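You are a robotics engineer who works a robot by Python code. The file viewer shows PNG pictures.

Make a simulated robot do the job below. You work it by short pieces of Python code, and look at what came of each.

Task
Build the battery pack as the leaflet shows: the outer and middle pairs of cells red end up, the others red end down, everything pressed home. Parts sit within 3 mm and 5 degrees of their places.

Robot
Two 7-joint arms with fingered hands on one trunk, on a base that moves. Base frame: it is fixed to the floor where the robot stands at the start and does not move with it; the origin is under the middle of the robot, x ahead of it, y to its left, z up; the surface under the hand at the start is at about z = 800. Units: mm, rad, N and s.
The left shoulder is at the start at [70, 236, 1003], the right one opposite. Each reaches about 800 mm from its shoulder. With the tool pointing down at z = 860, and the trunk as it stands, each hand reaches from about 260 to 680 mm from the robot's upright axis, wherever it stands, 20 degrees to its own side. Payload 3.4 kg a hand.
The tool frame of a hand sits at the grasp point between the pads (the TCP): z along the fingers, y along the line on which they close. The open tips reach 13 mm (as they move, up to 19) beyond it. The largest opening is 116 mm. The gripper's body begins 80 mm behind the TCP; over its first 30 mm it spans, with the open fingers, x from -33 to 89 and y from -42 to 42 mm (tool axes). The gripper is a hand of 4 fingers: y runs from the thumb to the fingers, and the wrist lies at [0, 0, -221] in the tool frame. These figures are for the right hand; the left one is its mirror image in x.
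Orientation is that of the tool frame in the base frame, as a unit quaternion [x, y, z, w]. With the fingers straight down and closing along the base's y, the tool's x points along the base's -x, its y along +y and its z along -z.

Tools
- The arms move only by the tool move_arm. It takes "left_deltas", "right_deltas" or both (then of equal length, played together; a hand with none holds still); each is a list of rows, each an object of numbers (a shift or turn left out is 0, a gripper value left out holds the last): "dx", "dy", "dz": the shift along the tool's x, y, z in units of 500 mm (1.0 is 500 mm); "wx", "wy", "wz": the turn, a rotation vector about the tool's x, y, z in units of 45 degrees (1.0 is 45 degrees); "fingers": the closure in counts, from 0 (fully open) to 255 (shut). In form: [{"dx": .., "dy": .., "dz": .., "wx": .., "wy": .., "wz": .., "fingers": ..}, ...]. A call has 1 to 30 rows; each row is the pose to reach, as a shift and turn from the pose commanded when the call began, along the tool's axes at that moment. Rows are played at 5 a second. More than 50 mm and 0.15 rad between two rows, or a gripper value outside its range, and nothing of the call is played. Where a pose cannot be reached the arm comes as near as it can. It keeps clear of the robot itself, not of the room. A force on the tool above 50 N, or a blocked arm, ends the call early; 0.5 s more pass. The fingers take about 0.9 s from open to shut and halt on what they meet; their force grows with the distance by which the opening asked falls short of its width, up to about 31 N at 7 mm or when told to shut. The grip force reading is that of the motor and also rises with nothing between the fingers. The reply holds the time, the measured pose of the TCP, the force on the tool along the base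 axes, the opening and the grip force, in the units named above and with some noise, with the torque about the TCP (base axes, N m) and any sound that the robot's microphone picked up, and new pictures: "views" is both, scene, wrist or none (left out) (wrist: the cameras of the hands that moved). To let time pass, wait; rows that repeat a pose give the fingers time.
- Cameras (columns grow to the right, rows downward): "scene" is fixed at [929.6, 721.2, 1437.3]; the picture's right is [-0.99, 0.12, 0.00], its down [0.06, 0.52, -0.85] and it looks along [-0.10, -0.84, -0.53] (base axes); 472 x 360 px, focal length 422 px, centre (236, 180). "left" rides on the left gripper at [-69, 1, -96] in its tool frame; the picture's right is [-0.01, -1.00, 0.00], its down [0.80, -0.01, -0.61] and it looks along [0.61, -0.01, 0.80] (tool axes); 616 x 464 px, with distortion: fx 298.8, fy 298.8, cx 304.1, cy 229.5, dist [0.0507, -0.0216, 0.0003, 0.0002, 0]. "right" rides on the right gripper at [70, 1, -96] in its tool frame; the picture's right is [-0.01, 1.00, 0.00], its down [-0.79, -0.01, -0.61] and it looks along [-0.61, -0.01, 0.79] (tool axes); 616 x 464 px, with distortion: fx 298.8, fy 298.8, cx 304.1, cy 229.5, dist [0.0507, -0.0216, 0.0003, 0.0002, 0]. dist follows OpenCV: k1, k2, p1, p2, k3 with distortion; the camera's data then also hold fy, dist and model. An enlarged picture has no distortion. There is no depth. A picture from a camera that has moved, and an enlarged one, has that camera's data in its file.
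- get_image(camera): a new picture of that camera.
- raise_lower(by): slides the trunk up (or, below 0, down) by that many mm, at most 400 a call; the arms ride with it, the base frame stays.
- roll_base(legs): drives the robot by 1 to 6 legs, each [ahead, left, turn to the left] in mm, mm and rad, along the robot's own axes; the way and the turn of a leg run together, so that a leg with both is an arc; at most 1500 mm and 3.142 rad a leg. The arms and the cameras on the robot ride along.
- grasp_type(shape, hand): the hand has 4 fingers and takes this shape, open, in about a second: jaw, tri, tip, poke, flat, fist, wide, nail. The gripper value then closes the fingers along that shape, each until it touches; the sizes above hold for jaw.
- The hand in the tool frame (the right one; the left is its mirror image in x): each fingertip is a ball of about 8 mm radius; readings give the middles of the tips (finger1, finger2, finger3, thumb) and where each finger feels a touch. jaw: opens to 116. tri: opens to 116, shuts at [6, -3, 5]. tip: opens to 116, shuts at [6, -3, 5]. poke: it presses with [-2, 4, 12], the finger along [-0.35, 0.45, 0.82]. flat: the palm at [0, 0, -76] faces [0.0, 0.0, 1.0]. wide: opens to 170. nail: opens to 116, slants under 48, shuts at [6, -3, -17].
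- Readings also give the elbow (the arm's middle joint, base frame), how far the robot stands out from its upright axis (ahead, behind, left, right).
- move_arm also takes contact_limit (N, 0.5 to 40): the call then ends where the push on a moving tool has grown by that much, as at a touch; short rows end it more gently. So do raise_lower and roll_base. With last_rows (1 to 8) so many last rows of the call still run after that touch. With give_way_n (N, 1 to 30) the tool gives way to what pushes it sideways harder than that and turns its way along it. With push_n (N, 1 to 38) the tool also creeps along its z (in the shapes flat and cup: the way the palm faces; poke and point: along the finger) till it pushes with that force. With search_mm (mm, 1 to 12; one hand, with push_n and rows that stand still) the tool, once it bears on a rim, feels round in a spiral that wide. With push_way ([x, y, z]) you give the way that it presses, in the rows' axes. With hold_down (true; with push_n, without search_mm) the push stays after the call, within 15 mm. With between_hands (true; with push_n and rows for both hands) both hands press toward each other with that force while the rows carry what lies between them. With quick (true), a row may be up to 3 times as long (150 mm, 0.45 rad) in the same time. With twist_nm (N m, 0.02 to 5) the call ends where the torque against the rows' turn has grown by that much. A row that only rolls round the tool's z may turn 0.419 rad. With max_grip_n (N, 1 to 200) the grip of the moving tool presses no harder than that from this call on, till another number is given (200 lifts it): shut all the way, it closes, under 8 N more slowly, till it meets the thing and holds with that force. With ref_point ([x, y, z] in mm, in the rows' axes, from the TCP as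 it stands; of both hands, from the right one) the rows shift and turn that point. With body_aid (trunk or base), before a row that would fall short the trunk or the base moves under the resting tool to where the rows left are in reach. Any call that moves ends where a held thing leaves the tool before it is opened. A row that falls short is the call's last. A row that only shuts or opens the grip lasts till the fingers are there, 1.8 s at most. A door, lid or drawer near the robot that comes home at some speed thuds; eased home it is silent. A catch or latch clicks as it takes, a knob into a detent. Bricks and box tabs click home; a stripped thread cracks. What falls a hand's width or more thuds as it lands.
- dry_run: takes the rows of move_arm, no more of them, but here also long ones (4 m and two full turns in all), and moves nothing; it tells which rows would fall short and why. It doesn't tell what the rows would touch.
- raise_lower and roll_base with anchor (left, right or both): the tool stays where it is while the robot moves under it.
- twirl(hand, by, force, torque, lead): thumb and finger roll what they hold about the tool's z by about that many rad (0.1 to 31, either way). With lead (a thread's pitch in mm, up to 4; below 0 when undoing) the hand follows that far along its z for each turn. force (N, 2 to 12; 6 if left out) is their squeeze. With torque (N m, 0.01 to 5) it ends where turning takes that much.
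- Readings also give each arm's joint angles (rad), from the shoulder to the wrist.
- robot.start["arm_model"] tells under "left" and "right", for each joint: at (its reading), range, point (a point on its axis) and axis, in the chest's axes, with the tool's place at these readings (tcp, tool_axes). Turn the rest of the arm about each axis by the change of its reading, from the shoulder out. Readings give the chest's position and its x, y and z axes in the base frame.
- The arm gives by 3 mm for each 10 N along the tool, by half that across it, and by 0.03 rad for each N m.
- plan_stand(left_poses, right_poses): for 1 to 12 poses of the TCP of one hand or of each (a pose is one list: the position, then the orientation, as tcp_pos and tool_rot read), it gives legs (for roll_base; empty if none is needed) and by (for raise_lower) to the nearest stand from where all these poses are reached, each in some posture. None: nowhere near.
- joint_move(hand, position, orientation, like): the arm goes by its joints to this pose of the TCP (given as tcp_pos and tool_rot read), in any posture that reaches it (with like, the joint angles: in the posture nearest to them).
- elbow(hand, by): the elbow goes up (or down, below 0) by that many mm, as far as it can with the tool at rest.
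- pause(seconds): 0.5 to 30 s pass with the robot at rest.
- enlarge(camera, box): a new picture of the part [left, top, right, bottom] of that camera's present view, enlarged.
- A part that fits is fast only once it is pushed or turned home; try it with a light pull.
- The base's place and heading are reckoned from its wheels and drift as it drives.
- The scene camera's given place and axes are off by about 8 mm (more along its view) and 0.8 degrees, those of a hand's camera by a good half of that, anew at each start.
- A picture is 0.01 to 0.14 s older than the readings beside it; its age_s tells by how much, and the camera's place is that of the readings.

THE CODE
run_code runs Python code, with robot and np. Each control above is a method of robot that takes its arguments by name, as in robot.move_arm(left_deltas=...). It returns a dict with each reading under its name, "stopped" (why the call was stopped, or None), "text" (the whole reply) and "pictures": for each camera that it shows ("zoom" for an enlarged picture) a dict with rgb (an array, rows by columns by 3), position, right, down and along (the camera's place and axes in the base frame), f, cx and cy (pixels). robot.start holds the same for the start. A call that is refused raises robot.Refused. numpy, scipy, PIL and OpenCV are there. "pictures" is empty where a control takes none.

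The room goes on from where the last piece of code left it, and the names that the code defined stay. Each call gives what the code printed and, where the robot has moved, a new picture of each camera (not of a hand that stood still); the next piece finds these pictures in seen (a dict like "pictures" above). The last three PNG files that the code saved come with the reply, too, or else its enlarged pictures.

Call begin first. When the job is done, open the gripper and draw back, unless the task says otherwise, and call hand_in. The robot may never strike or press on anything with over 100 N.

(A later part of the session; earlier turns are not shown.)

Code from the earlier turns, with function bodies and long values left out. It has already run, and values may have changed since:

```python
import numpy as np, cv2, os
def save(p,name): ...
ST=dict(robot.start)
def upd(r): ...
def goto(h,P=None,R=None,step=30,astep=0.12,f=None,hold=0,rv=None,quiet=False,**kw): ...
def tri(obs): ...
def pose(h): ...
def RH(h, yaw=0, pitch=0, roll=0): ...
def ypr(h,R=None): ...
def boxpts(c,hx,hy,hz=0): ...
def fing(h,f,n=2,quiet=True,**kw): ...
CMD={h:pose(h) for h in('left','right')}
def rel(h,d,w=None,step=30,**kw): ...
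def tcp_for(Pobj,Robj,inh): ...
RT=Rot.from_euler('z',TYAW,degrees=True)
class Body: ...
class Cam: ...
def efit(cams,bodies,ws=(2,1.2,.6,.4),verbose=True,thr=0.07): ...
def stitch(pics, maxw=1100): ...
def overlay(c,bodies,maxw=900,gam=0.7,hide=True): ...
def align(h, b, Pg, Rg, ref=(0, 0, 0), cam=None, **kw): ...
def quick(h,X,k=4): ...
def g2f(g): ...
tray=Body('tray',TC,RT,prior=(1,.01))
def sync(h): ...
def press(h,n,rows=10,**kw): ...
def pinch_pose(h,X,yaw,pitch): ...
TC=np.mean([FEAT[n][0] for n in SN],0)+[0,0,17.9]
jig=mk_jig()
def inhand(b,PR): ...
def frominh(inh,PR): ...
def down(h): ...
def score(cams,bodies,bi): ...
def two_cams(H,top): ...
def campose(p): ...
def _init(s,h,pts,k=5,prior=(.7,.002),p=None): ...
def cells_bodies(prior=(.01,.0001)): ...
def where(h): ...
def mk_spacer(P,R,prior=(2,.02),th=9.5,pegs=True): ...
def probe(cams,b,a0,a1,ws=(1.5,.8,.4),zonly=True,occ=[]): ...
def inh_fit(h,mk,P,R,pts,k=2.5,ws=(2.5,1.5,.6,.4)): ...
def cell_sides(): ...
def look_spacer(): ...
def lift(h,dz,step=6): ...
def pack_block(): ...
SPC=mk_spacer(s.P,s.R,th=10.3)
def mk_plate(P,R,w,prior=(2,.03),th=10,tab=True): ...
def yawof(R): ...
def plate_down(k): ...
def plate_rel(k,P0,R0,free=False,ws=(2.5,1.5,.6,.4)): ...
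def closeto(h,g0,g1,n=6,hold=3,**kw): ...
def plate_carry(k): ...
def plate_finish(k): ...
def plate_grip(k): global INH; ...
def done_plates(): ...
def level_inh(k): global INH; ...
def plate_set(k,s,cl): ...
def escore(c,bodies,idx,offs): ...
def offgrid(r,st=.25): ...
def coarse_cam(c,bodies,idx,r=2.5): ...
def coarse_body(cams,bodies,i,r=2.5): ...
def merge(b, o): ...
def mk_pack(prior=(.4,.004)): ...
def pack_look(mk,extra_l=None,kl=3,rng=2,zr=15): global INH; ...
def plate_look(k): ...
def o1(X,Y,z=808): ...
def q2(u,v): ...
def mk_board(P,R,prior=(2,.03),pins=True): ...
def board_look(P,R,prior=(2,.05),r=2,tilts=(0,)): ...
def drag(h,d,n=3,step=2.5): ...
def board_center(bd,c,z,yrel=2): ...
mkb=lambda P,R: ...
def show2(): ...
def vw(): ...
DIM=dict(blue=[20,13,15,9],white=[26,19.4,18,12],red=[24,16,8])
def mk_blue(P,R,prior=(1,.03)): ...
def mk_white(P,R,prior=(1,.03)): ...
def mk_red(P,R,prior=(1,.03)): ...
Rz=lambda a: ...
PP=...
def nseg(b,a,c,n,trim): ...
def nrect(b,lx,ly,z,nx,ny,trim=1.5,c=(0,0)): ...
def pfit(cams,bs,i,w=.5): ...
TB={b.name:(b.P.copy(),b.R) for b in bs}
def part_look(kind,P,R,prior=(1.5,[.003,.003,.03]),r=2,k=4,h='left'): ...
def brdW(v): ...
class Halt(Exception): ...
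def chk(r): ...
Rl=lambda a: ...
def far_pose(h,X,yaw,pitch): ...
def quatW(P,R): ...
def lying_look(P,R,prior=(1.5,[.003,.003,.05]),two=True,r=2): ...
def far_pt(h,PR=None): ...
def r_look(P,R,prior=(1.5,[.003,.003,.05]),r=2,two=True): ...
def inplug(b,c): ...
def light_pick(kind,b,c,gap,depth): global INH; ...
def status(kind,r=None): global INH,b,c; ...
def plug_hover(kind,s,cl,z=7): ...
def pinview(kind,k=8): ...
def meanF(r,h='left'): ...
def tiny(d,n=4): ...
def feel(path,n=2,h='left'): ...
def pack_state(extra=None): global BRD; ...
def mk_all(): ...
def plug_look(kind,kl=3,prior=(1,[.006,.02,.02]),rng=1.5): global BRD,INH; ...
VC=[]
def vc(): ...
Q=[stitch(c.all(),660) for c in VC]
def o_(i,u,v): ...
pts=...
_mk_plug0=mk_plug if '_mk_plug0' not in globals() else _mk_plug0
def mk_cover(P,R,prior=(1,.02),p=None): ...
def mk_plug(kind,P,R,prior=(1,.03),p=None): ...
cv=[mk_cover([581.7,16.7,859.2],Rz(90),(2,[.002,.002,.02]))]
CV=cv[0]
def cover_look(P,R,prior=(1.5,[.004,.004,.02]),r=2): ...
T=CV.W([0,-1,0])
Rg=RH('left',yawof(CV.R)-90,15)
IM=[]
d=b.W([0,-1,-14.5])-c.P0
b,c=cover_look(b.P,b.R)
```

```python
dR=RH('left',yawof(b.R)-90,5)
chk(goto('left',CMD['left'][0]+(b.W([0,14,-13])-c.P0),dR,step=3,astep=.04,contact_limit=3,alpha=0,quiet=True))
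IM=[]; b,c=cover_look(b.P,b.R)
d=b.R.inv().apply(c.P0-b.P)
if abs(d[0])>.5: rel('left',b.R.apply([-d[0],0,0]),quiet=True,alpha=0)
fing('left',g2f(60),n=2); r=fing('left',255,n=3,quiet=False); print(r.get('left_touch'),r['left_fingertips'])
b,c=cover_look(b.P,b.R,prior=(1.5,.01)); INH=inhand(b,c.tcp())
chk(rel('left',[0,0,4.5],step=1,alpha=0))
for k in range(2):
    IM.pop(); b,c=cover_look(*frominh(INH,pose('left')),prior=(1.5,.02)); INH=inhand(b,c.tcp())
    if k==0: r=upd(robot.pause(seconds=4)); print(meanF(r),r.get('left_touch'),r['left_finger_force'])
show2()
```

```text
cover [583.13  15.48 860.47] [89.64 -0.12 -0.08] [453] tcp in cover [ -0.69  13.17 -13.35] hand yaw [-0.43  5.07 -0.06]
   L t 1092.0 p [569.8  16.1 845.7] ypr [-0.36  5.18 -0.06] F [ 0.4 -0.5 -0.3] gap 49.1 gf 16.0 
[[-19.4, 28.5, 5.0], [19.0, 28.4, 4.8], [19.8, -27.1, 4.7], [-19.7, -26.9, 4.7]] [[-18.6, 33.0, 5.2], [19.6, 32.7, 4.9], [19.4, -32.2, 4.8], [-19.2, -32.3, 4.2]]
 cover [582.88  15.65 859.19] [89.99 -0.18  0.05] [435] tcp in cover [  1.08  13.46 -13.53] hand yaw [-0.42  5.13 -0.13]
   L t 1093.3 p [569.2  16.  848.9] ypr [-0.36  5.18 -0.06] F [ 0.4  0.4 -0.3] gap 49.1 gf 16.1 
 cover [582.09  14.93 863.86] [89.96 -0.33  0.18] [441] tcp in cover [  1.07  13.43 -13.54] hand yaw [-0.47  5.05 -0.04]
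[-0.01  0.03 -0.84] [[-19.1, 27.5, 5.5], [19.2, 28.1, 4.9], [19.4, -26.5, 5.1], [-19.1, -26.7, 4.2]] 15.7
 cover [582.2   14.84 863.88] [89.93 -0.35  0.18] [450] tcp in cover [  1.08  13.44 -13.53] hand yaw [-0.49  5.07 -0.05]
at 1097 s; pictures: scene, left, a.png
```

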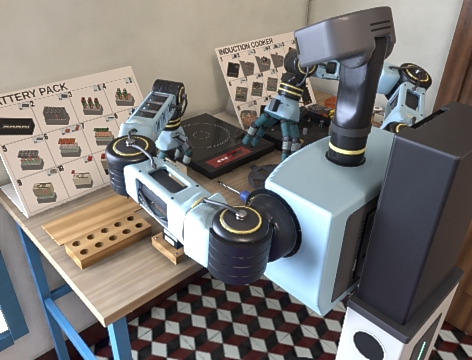

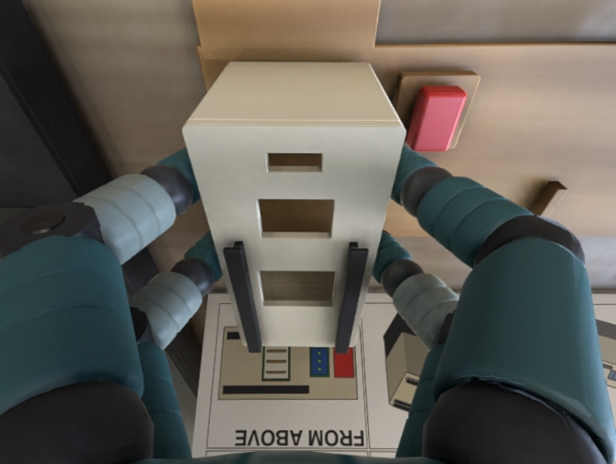

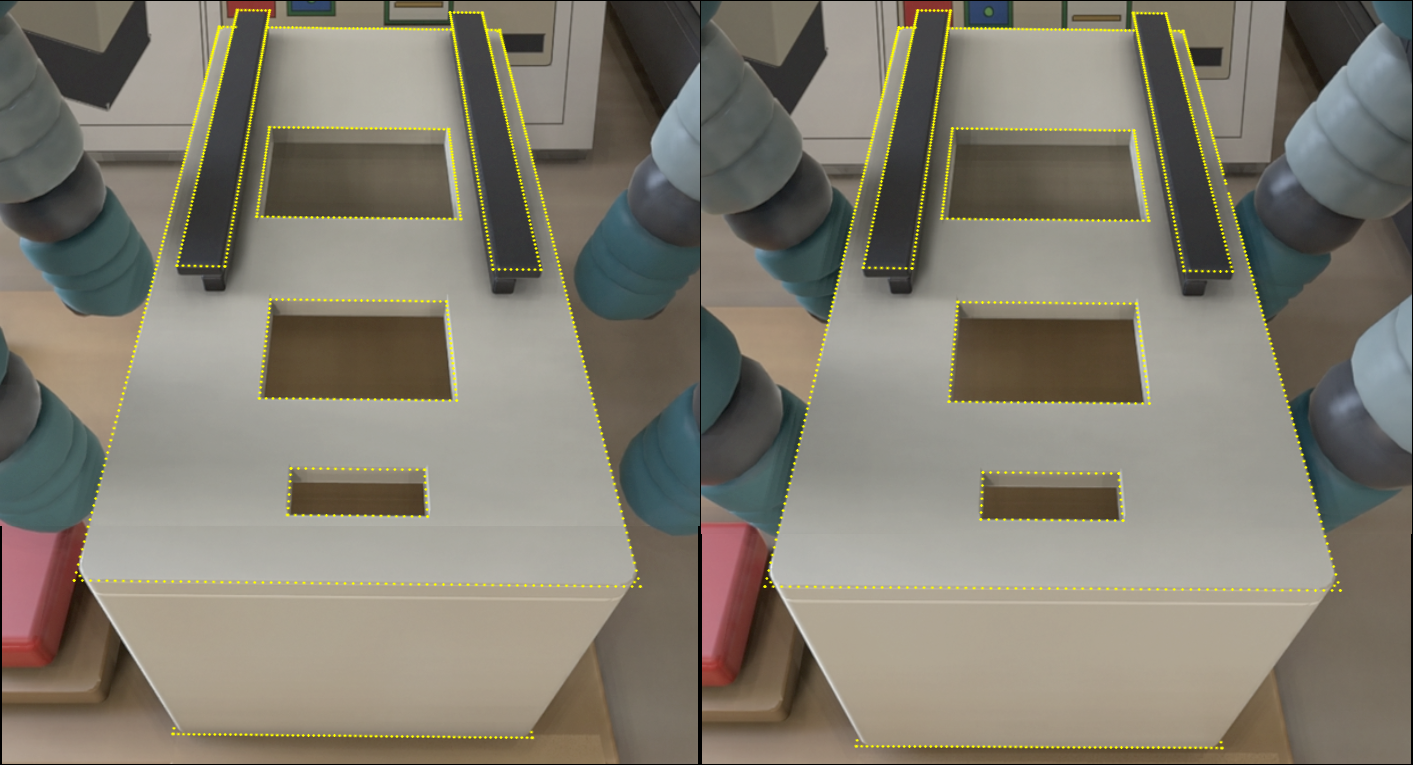

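```python
chk(rel('left',[0,0,45],step=8,quiet=True))
chk(goto('left',[470,70,915],RH('left',-45,5),step=15,astep=.09,quiet=True))
Pt,Rt=tcp_for(SPC.W([0,0,56.2+33]),Rz(yawof(SPC.R)),INH); print(Pt)
chk(goto('left',[450,Pt[1],Pt[2]],Rt,step=12,astep=.09,quiet=True))
chk(goto('left',Pt,Rt,step=10,contact_limit=4))
goto('right',[343,-85,915],RH('right',90,27),quiet=True)
def cov_look(rng=1.5,prior=(1,.01),fitpack=True):
    global INH
    P,R=frominh(INH,pose('left'))
    cp=np.array([P+R.apply([a*29,b_*57,z]) for a in(1,-1) for b_ in(1,-1) for z in(5,-57)])
    cl=Cam('left',[cp,boxpts([TC[0],TC[1]+62,835],46,12,14)],2.6); cr=Cam('right',[np.r_[cp,boxpts([343,60,822],46,8)]],5.5)
    pk=mk_all(); pk.prior=(.25,.003) if fitpack else (.01,.0001); blk=pack_block(); P,R=frominh(INH,(cl.P0,cl.R0)); s=mk_cover(P,R,prior)
    bs=[jig,pk,s,blk,tray]
    for c in(cl,cr): coarse_cam(c,bs,[0,1,4])
    s0=Body('o',P,R,prior=(.01,.0001)); s0.occ=[(t,c,h+1.) for t,c,h in s.occ]
    efit([cl,cr],[jig,pk,s0,blk,tray],ws=(.8,.6,.4),verbose=False)
    s.P,s.R=frominh(INH,cl.tcp()); coarse_body([cl,cr],bs,2,rng)
    efit([cl,cr],bs,ws=(.8,.6,.4),verbose=False); INH=inhand(s,cl.tcp())
    SPC.P,SPC.R=pk.P.copy(),pk.R
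    e=pk.R.inv().apply(s.W([0,0,-56.2])-pk.P); et=tray.R.inv().apply(s.W([0,0,-56.2])-tray.P)
    print(' scores',[score([cl,cr],bs,i) for i in(0,1,2,4)],'| pack',pk.P,pk.R.as_euler('ZYX',degrees=True),'tray',tray.P,yawof(tray.R),'\n cover bottom vs spacer',e,'vs tray',et,(pk.R.inv()*s.R).as_euler('ZYX',degrees=True),'tcp in cover',s.R.inv().apply(cl.tcp()[0]-s.P))
    IM[:]=[overlay(cl,bs,1000),overlay(cr,bs,1000)]; return s,cl,e
tray=Body('tray',TC,RT,prior=([.3,.3,.1],[.0005,.0005,.003])); tray.rect(54.6,111.2,0,step=1.5,trim=3); tray.box(54.6,111.2,-17,0,edges=False)
for a in(1,-1):
    for b_ in(1,-1): tray.seg([a*27.,b_*55.3,-16],[a*27.,b_*55.3,0],step=1.2)
s,cl,e=cov_look(); show2()
```

```text
[343.71 141.12 950.99]
   L t 1108.7 p [343.6 142.3 949.3] ypr [-90.25   5.26  -0.51] F [-0.1  0.1 -1.7] gap 49.1 gf 16.8 
 scores [[65, 177], [58, 487], [427, 186], [45, 132]] | pack [342.72 127.84 875.29] [ 0.27 -0.01 -0.03] tray [342.95 126.26 839.23] 0.3115785399286125 
 cover bottom vs spacer [ 0.25  1.22 32.33] vs tray [ 0.02  2.83 68.39] [-0.13  0.26  0.33] tcp in cover [  1.05  13.56 -13.63]
at 1110 s; pictures: scene, right, left, a.png
```

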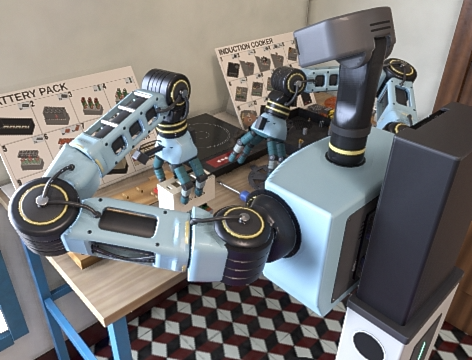

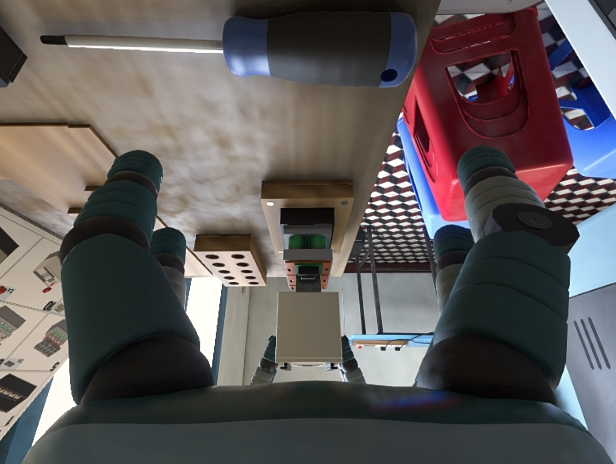

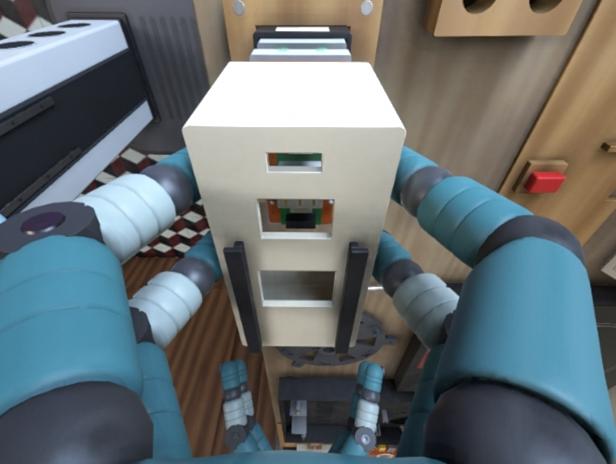

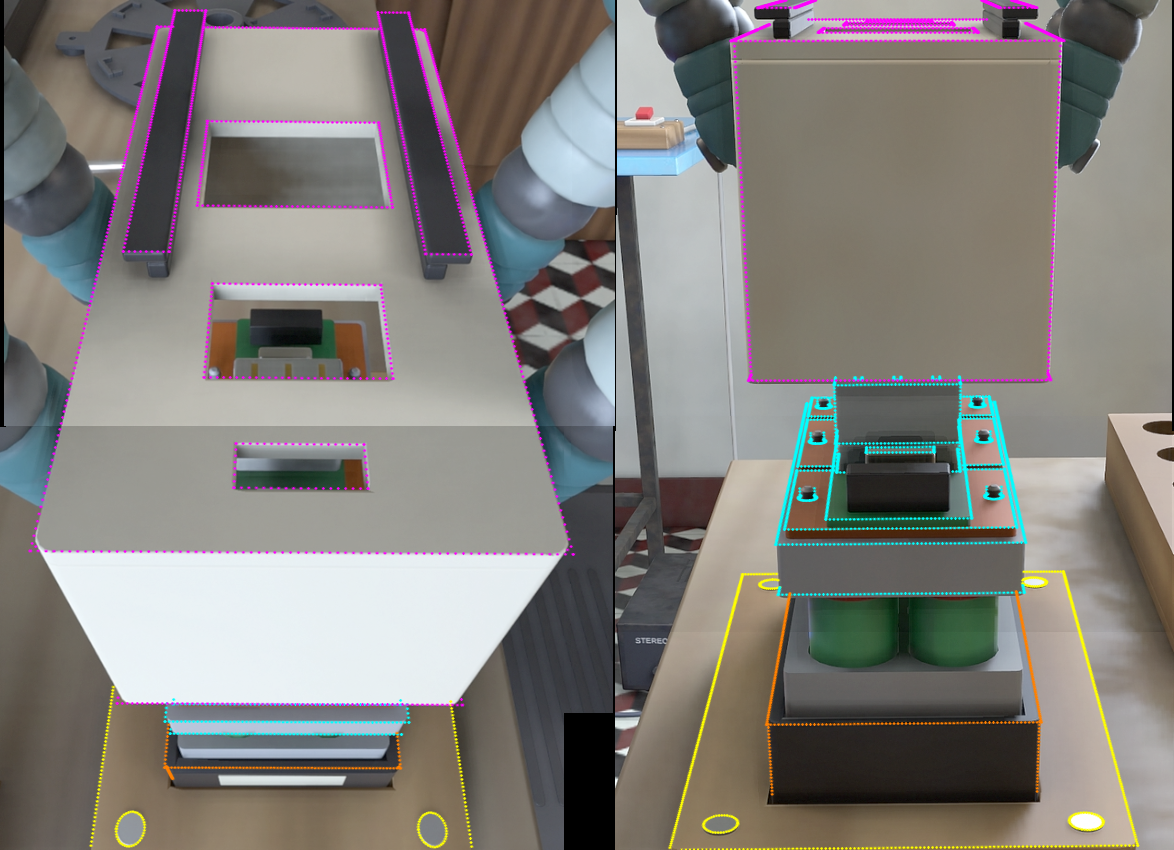

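```python
def cov_align(s,cl,z,dy=0,**kw): return align('left',s,SPC.W([0,dy,z]),Rz(yawof(SPC.R)),ref=(0,0,-56.2),cam=cl,quiet=True,**kw)
chk(cov_align(s,cl,12,step=3,contact_limit=3)); s,cl,e=cov_look()
for it in range(3):
    chk(cov_align(s,cl,3,-.15,step=2,contact_limit=3)); s,cl,e=cov_look()
    if abs(e[0])<.3 and abs(e[1]+.15)<.35 and abs(yawof(SPC.R.inv()*s.R))<.25: break
show2()
```

```text
align: shift [ -0.46  -1.   -20.39] turn [-0.3  -0.25  0.13]
 scores [[61, 177], [18, 162], [432, 220], [49, 135]] | pack [342.77 127.89 875.3 ] [ 0.26  0.04 -0.07] tray [342.94 126.26 839.21] 0.3736102909657847 
 cover bottom vs spacer [-0.2  -1.13 12.25] vs tray [-0.35  0.52 48.35] [-0.17 -0.18  0.07] tcp in cover [  1.07  13.56 -13.62]
  align: shift [ 0.25  0.96 -9.26] turn [0.01 0.14 0.17]
 scores [[75, 179], [18, 26], [448, 231], [44, 125]] | pack [342.68 128.37 875.09] [ 0.32  0.07 -0.05] tray [342.93 126.27 839.19] 0.3186989302606375 
 cover bottom vs spacer [0.2  0.02 3.47] vs tray [-0.03  2.13 39.37] [ 0.27 -0.05  0.09] tcp in cover [  1.08  13.56 -13.6 ]
  align: shift [-0.15 -0.15 -0.48] turn [-0.04 -0.02 -0.27]
 scores [[79, 175], [18, 24], [442, 234], [48, 128]] | pack [342.76 128.55 875.02] [ 0.29  0.07 -0.04] tray [342.95 126.19 839.21] 0.3458983560085641 
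 cover bottom vs spacer [-0.2  -0.16  2.75] vs tray [-0.37  2.21 38.56] [-0.14  0.04  0.08] tcp in cover [  1.07  13.56 -13.62]
at 1114 s; pictures: scene, left, a.png
```

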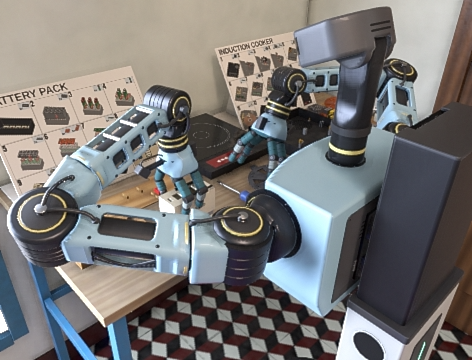

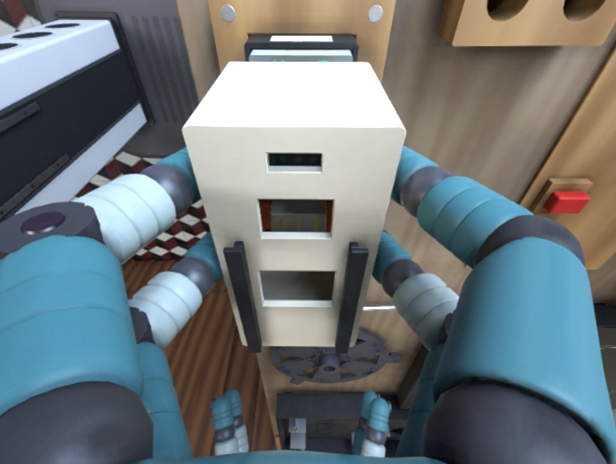

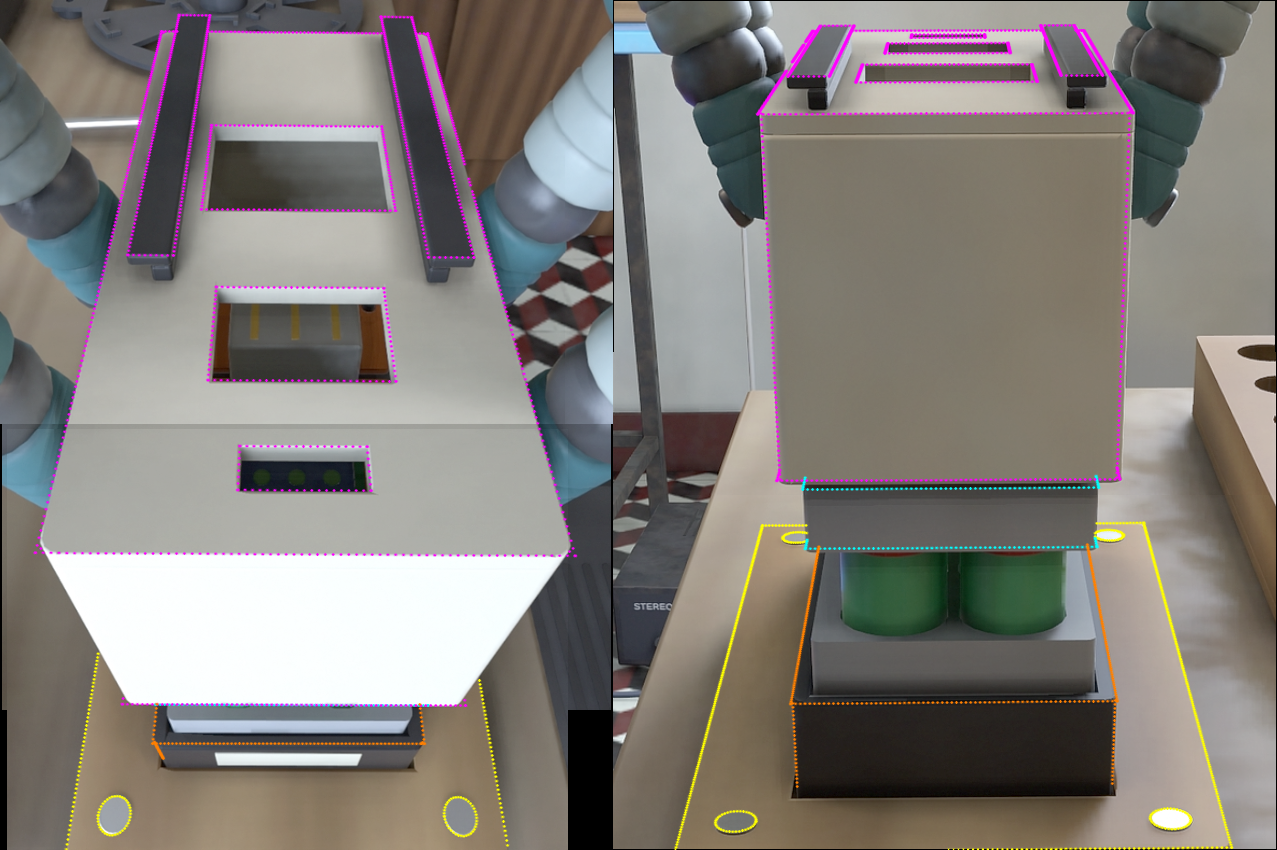

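```python
SPC.P=np.array([342.7,127.65,875.3]); SPC.R=Rz(.27)
s,cl,e=cov_look(fitpack=False)
chk(rel('left',[-e[0],-e[1]-.1,0],quiet=True,alpha=0)); s,cl,e=cov_look(fitpack=False)
r=rel('left',[-e[0]*.7,-e[1]*.7,-12],step=.8,contact_limit=2.5,alpha=0)
s,cl,e=cov_look(fitpack=False); show2()
```

```text
scores [[76, 175], [0, 24], [440, 232], [51, 134]] | pack [342.7  127.65 875.3 ] [ 0.27  0.   -0.  ] tray [342.95 126.2  839.18] 0.34920211616207475 
 cover bottom vs spacer [-0.13  0.76  2.46] vs tray [-0.37  2.21 38.58] [-0.11  0.12  0.07] tcp in cover [  1.07  13.56 -13.63]
 scores [[76, 176], [4, 23], [463, 238], [46, 132]] | pack [342.7  127.65 875.3 ] [ 0.27  0.   -0.  ] tray [342.94 126.23 839.16] 0.32888878239103875 
 cover bottom vs spacer [ 0.16 -0.01  2.6 ] vs tray [-0.06  1.41 38.74] [-0.1   0.06  0.09] tcp in cover [  1.07  13.54 -13.59]
   L t 1115.7 p [344.2 139.1 918.8] ypr [-90.26   5.44  -0.32] F [-0.7  0.1  0.9] gap 49.1 gf 16.2 STOP: stopped in row 6 (left hand): the force on the tool changed by as much
 scores [[79, 179], [2, 3], [417, 304], [44, 130]] | pack [342.7  127.65 875.3 ] [ 0.27  0.   -0.  ] tray [342.94 126.22 839.2 ] 0.34297699089525446 
 cover bottom vs spacer [ 0.22 -0.67  0.39] vs tray [-0.01  0.76 36.49] [-0.13 -0.03  0.3 ] tcp in cover [  1.03  13.67 -13.58]
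at 1116 s; pictures: scene, a.png
```

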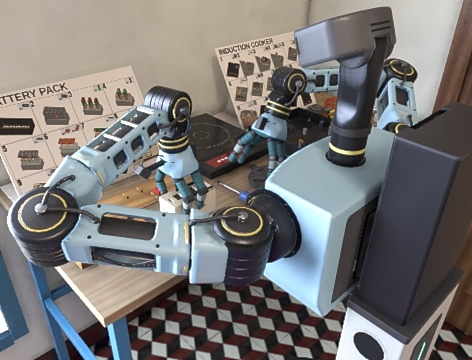

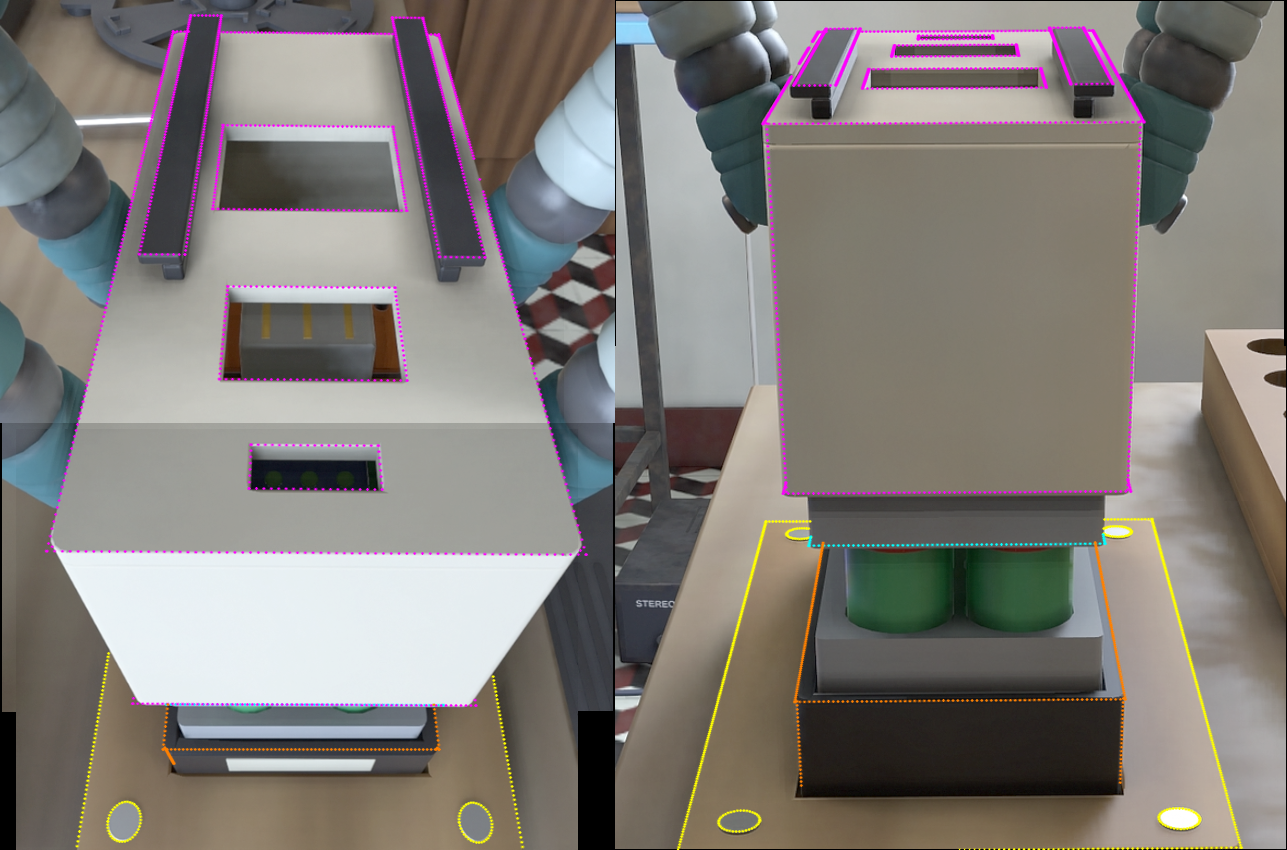

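```python
path=[(-.2*min(1,y/.4),y) for y in np.linspace(.15,1.2,8)]+[(-.2,1.0),(-.2,.8)]
r=feel(path,n=1.8)
s,cl,e=cov_look(fitpack=False); show2()
```

```text
L t 1118.2 p [343.8 140.4 918.1] ypr [-90.16   5.33  -0.29] F [-0.3  0.1 -1.5] gap 49.1 gf 15.6 
  dz -0.6999999999999318 [[-18.6, 27.3, 5.0], [19.0, 28.3, 4.5], [19.2, -26.7, 5.6], [-19.4, -27.3, 4.5]]
 scores [[79, 182], [0, 2], [447, 301], [42, 132]] | pack [342.7  127.65 875.3 ] [ 0.27  0.   -0.  ] tray [342.94 126.3  839.19] 0.3409223931932052 
 cover bottom vs spacer [-0.09 -0.03 -0.34] vs tray [-0.32  1.32 35.78] [-0.14  0.11  0.08] tcp in cover [  1.01  13.58 -13.6 ]
at 1118 s; pictures: scene, a.png
```

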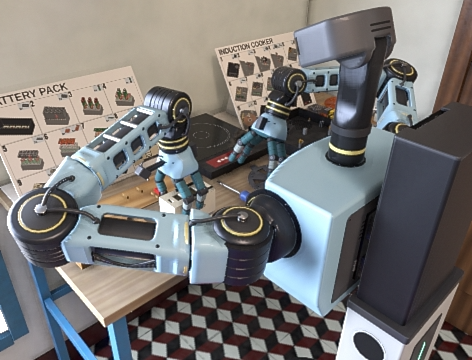

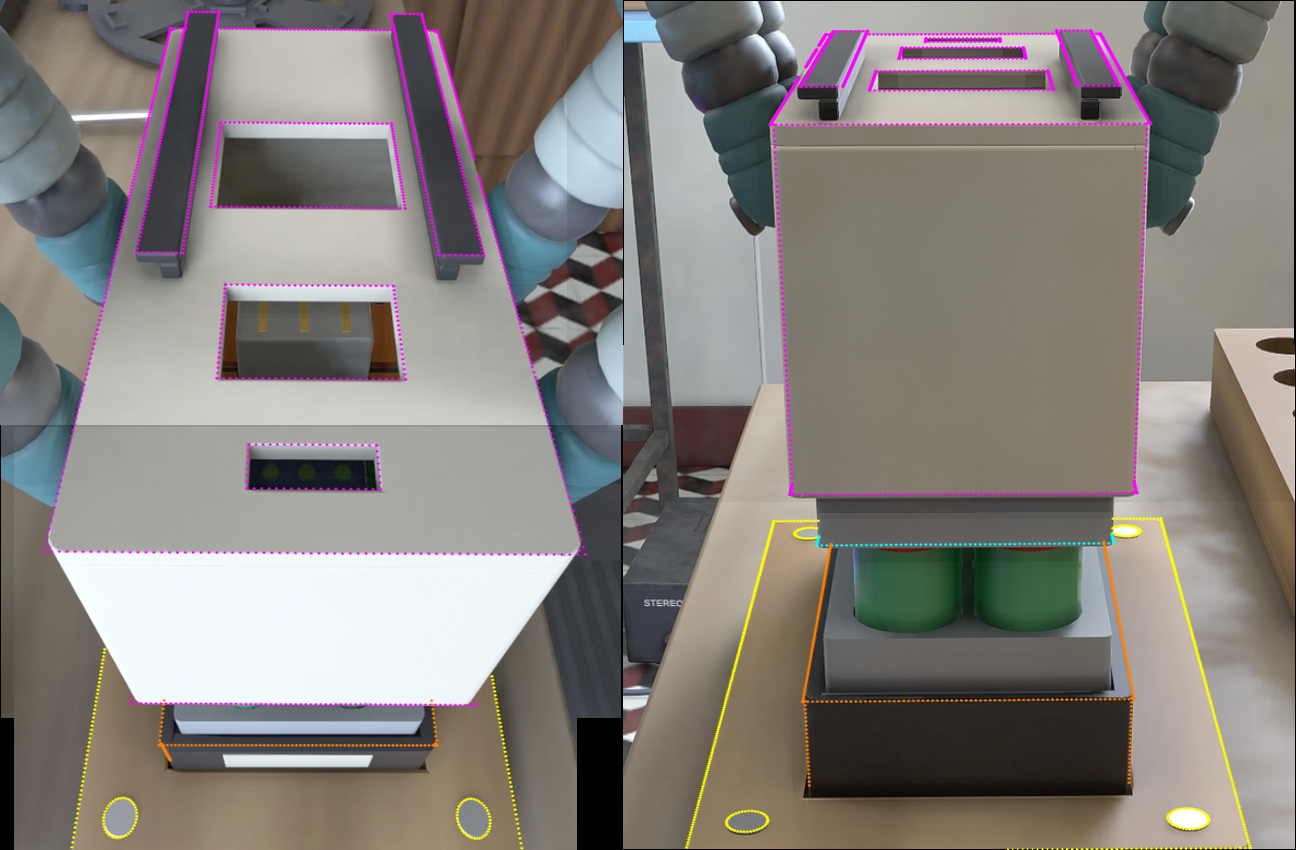

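```python
r=rel('left',[0,0,-11],step=.8,contact_limit=3,alpha=0)
s,cl,e=cov_look(fitpack=False); show2()
```

```text
L t 1121.6 p [343.3 140.9 906.7] ypr [-90.26   5.44  -0.32] F [-0.7  0.  -1.6] gap 49.0 gf 16.0 
 scores [[76, 142], [0, 0], [459, 457], [38, 117]] | pack [342.7  127.65 875.3 ] [ 0.27  0.   -0.  ] tray [342.97 126.34 839.21] 0.3488216613463671 
 cover bottom vs spacer [  0.26  -0.5  -11.41] vs tray [-0.    0.81 24.68] [-0.1   0.24 -0.06] tcp in cover [  0.82  13.61 -13.57]
at 1122 s; pictures: scene, left, a.png
```

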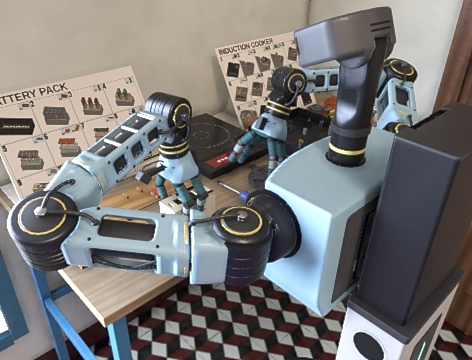

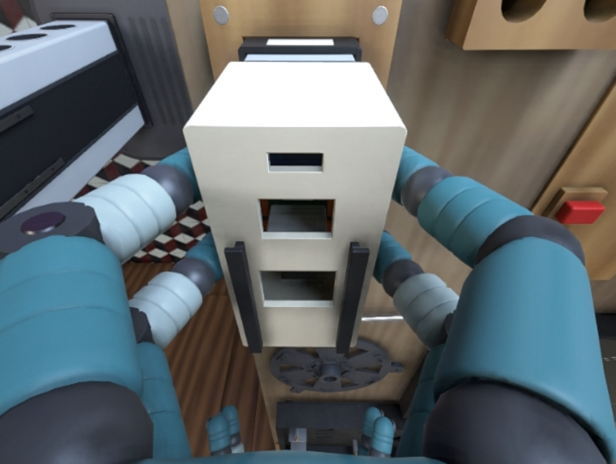

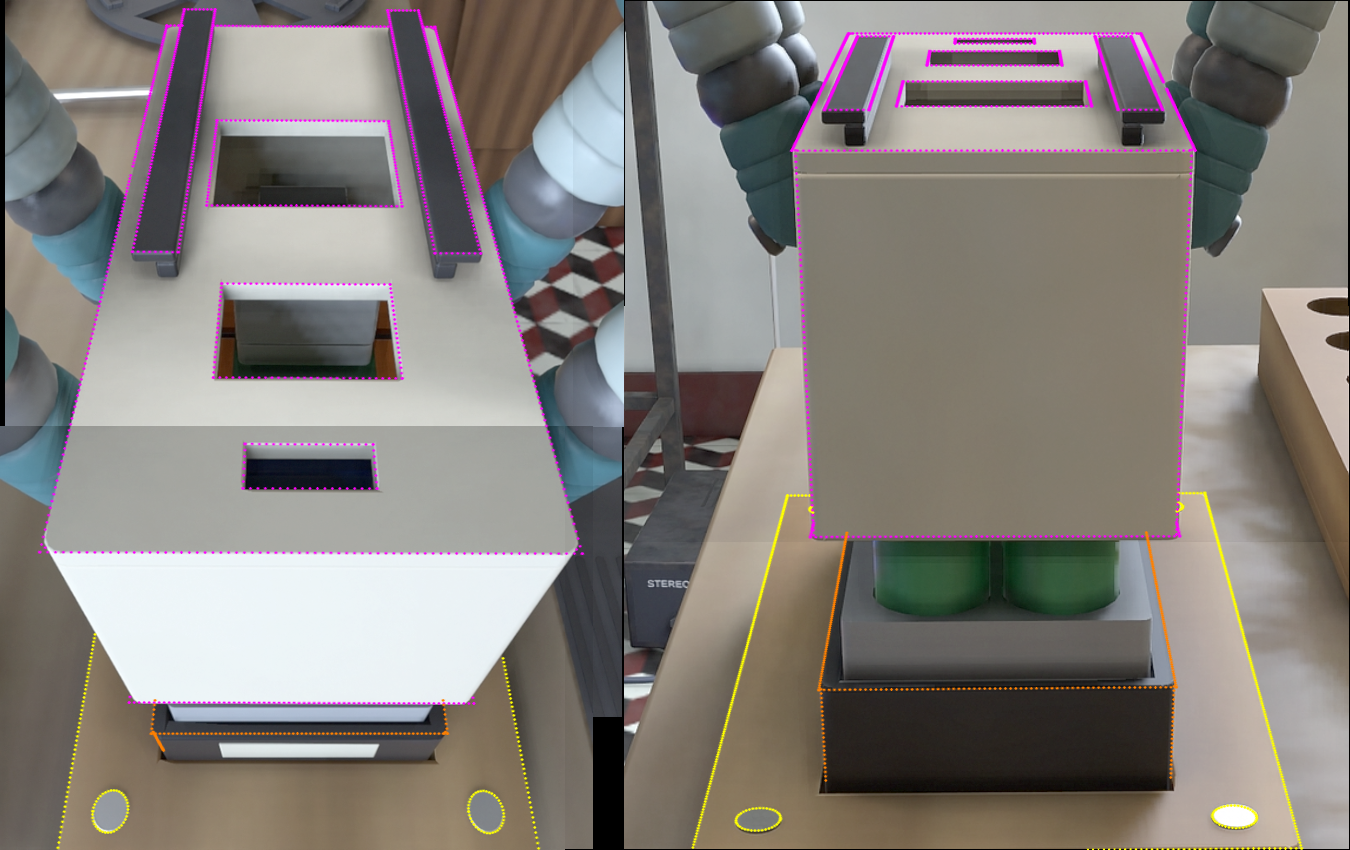

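```python
r=rel('left',[-.2,-.1,-13],step=1,contact_limit=3,alpha=0)
s,cl,e=cov_look(fitpack=False)
if not r['stopped']:
    et=tray.R.inv().apply(s.W([0,0,-56.2])-tray.P)
    r=rel('left',[(-.25-et[0])*.7,(.6-et[1])*.7,-13],step=.8,contact_limit=3,alpha=0)
    s,cl,e=cov_look(fitpack=False)
show2()
```

```text
L t 1124.9 p [341.8 141.  893.2] ypr [-90.26   5.55  -0.36] F [ 0.4 -0.3 -0.6] gap 49.0 gf 15.5 
 scores [[77, 144], [0, 0], [425, 395], [49, 76]] | pack [342.7  127.65 875.3 ] [ 0.27  0.   -0.  ] tray [342.95 126.52 839.15] 0.3394597772941914 
 cover bottom vs spacer [ -0.47  -0.18 -24.24] vs tray [-0.71  0.95 11.91] [-0.09  0.35 -0.13] tcp in cover [  0.83  13.63 -13.57]
   L t 1129.2 p [342.2 139.3 882.3] ypr [-90.26   5.44  -0.32] F [ 1.  -0.1 -0.5] gap 47.0 gf 15.5 STOP: stopped in row 17 (left hand): the force on the tool changed by as muc
 scores [[83, 122], [163, 133], [389, 379], [47, 47]] | pack [342.7  127.65 875.3 ] [ 0.27 -0.   -0.  ] tray [342.9  126.76 839.1 ] 0.3342949081628889 
 cover bottom vs spacer [ -0.53  -0.76 -35.25] vs tray [-0.73  0.13  0.95] [-0.18  0.68  0.09] tcp in cover [  0.46  13.62 -13.71]
at 1129 s; pictures: scene, left, a.png
```

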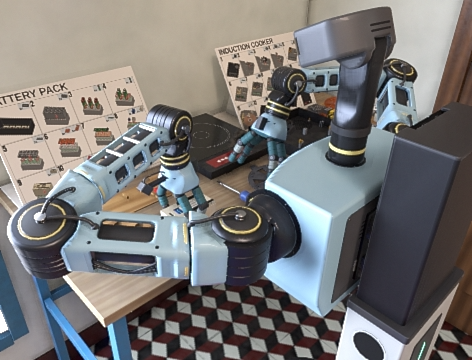

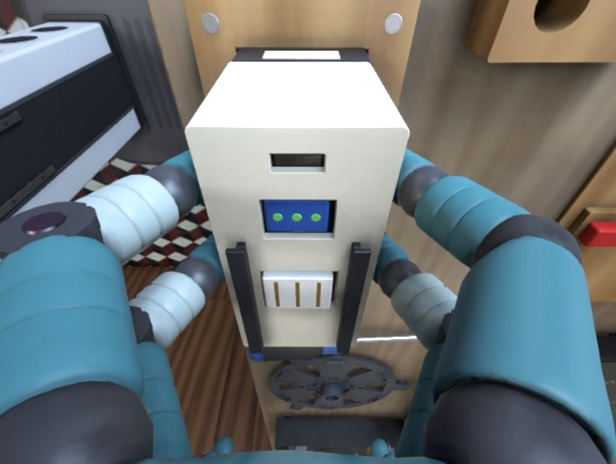

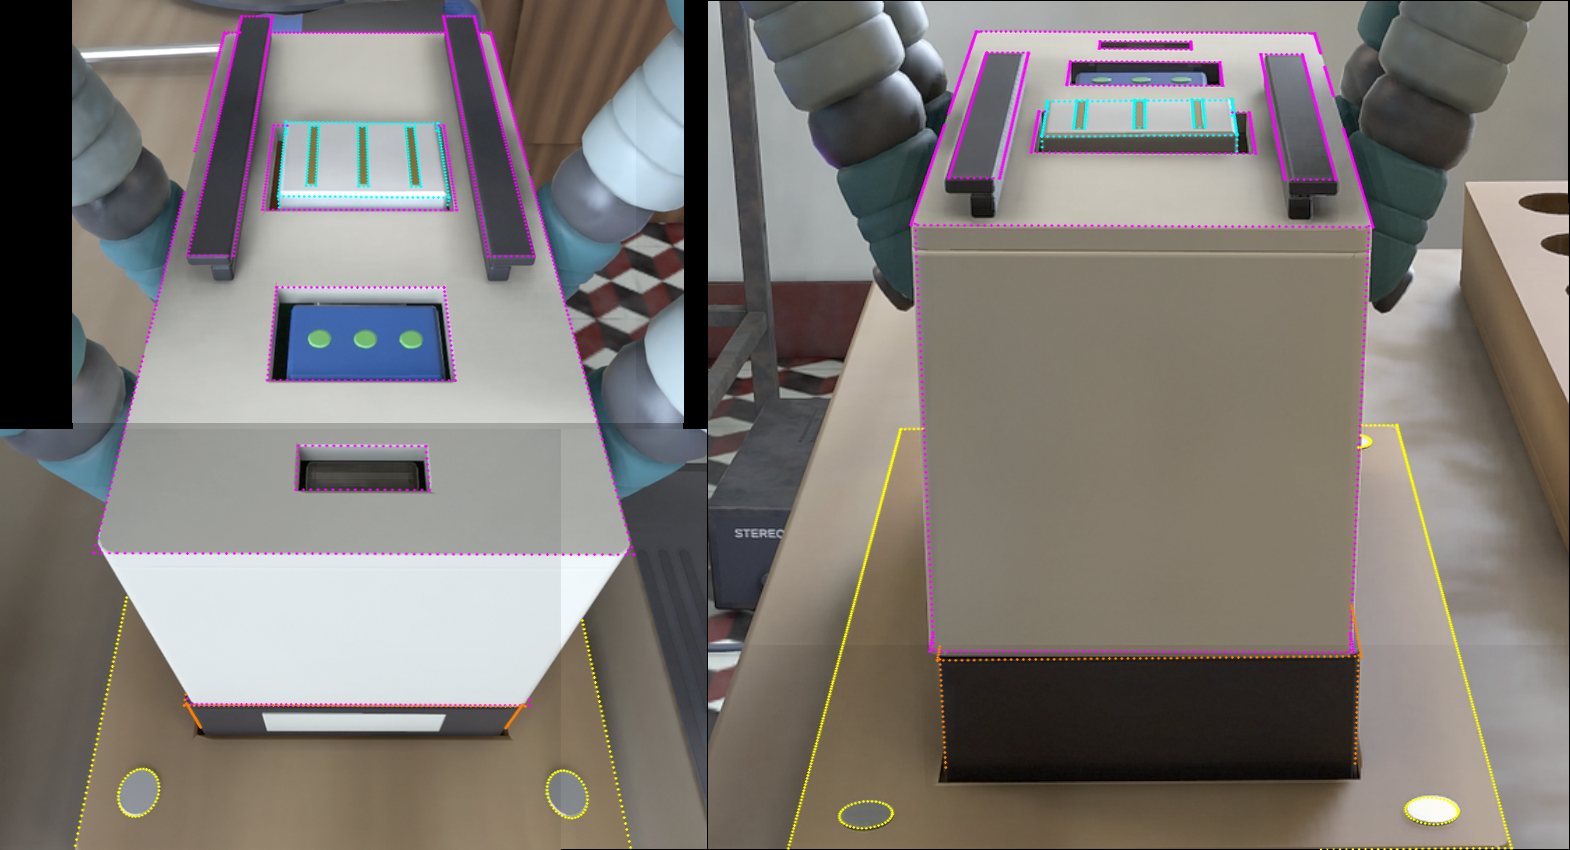

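```python
rel('left',[.6,0,0],w=[0,-.5,.1],alpha=0,quiet=True,hold=1)
r=press('left',4,6,push_way=down('left'))
r=press('left',9,6,push_way=down('left'))
s,cl,e=cov_look(fitpack=False); show2()
```

```text
L t 1131.0 p [343.  140.1 881.5] ypr [-90.39   5.8    0.05] F [-0.3 -1.   3.5] gap 46.8 gf 15.7 
   touch [[-19.1, 26.4, 4.0], [19.0, 27.5, 4.0], [18.2, -27.8, 3.6], [-18.6, -28.0, 4.6]]
   L t 1132.4 p [342.9 140.3 881.4] ypr [-90.39   5.8    0.05] F [-3.7  1.2  7.2] gap 46.8 gf 16.2 
     > heard: snap
   touch [[-18.5, 27.5, 2.9], [18.4, 26.9, 4.2], [18.8, -28.1, 3.8], [-18.8, -27.2, 4.4]]
 scores [[82, 99], [159, 149], [396, 361], [33, 49]] | pack [342.7  127.65 875.3 ] [ 0.27 -0.   -0.  ] tray [342.84 127.13 839.2 ] 0.49269127620118197 
 cover bottom vs spacer [  0.3   -0.33 -35.46] vs tray [0.16 0.19 0.65] [-0.31  0.14  0.02] tcp in cover [  0.49  13.42 -14.16]
at 1132 s; pictures: scene, a.png
```

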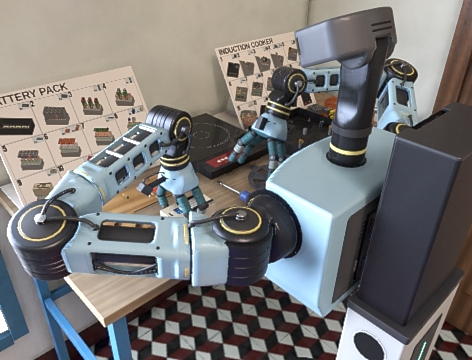

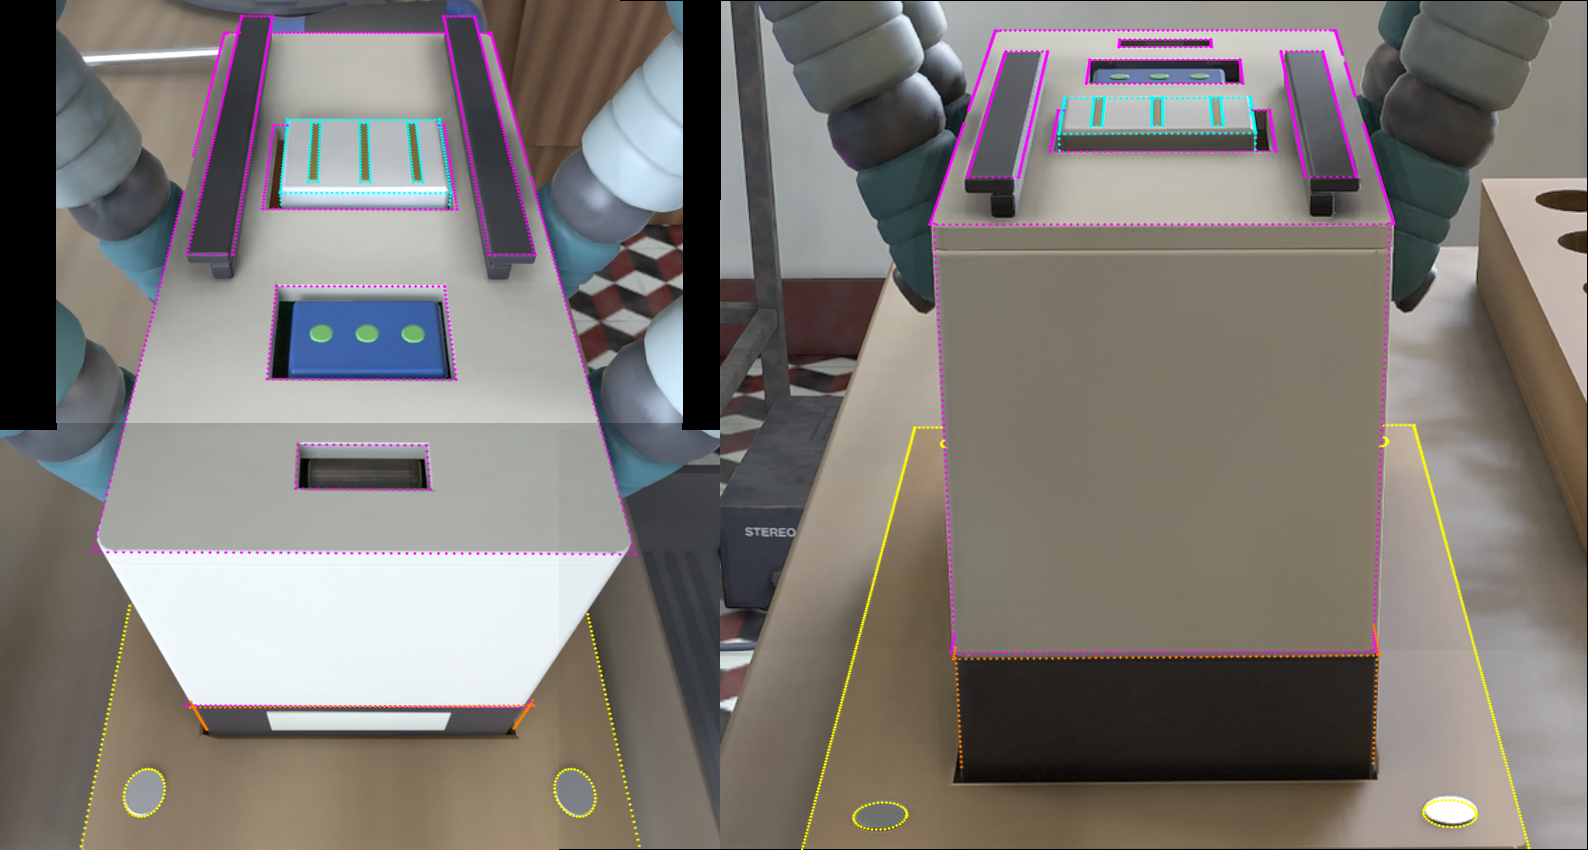

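```python
COV=(s.P.copy(),s.R)
fing('left',g2f(76),n=4,quiet=False); sync('left'); lift('left',42,step=6)
fing('left',g2f(0),n=4,max_grip_n=3)
T=COV[0]+COV[1].apply([0,-10.6,0])
chk(goto('left',T+[0,0,22],RH('left',-89.8,0),step=8,quiet=True))
r=rel('left',[0,0,-12],step=.8,contact_limit=2.5,alpha=0); print(r.get('left_touch'))
r=press('left',22,8)
ims=[quick('right',COV[0]-[0,40,20],3.5),quick('left',COV[0],2.5)]; save(np.hstack(ims),'b.png')
lift('left',45,step=8); fing('left',g2f(38),n=3,max_grip_n=5)
Pr,Rr=TB['red']
goto('right',[360,-120,940],RH('right',90,25),quiet=True)
goto('left',*pinch_pose('left',Pr+[0,0,110],-90,22),quiet=True)
chk(goto('left',*pinch_pose('left',Pr+[0,0,20],-90+yawof(Rr),22),step=12))
IM=[]; b,c=part_look('red',Pr,Rr); save(IM[0],'a.png')
```

```text
L t 1135.0 p [343.1 140.1 881.4] ypr [-90.38   5.77  -0.06] F [-0.2  0.7 -0.6] gap 73.7 gf 0.1 
   L t 1137.0 p [343.6 139.  920.8] ypr [-90.38   5.77  -0.06] F [ 0.3  0.  -0.2] gap 73.7 gf 0.0 
   L t 1145.1 p [343.7 118.5 911.2] ypr [-89.34   0.04   0.11] F [0.4 1.  0.9] gap 0.3 gf 2.9 STOP: stopped in row 10 (left hand): the force on the tool changed by as muc
None
   L t 1147.0 p [343.4 117.1 911.9] ypr [-89.34   0.36   0.36] F [-0.2  1.3 23.5] gap 0.3 gf 3.3 
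   touch [None, [17.8, 3.4, 10.5], [16.8, -4.5, 11.8], None]
   L t 1148.7 p [342.8 117.7 948.4] ypr [-89.23  -0.     0.  ] F [ 0.3  0.6 -0.6] gap 0.3 gf 2.4 
   L t 1155.2 p [549.4  53.2 849.6] ypr [-90.13  21.99   0.1 ] F [ 0.3 -0.1 -0.2] gap 39.1 gf 0.0 
  red [546.29  70.24 817.31] [ 0.27  0.03 -0.06] score [90] | top-pinch [ -1.6    0.66 -20.16]
at 1155 s; pictures: scene, right, left, b.png, a.png
```

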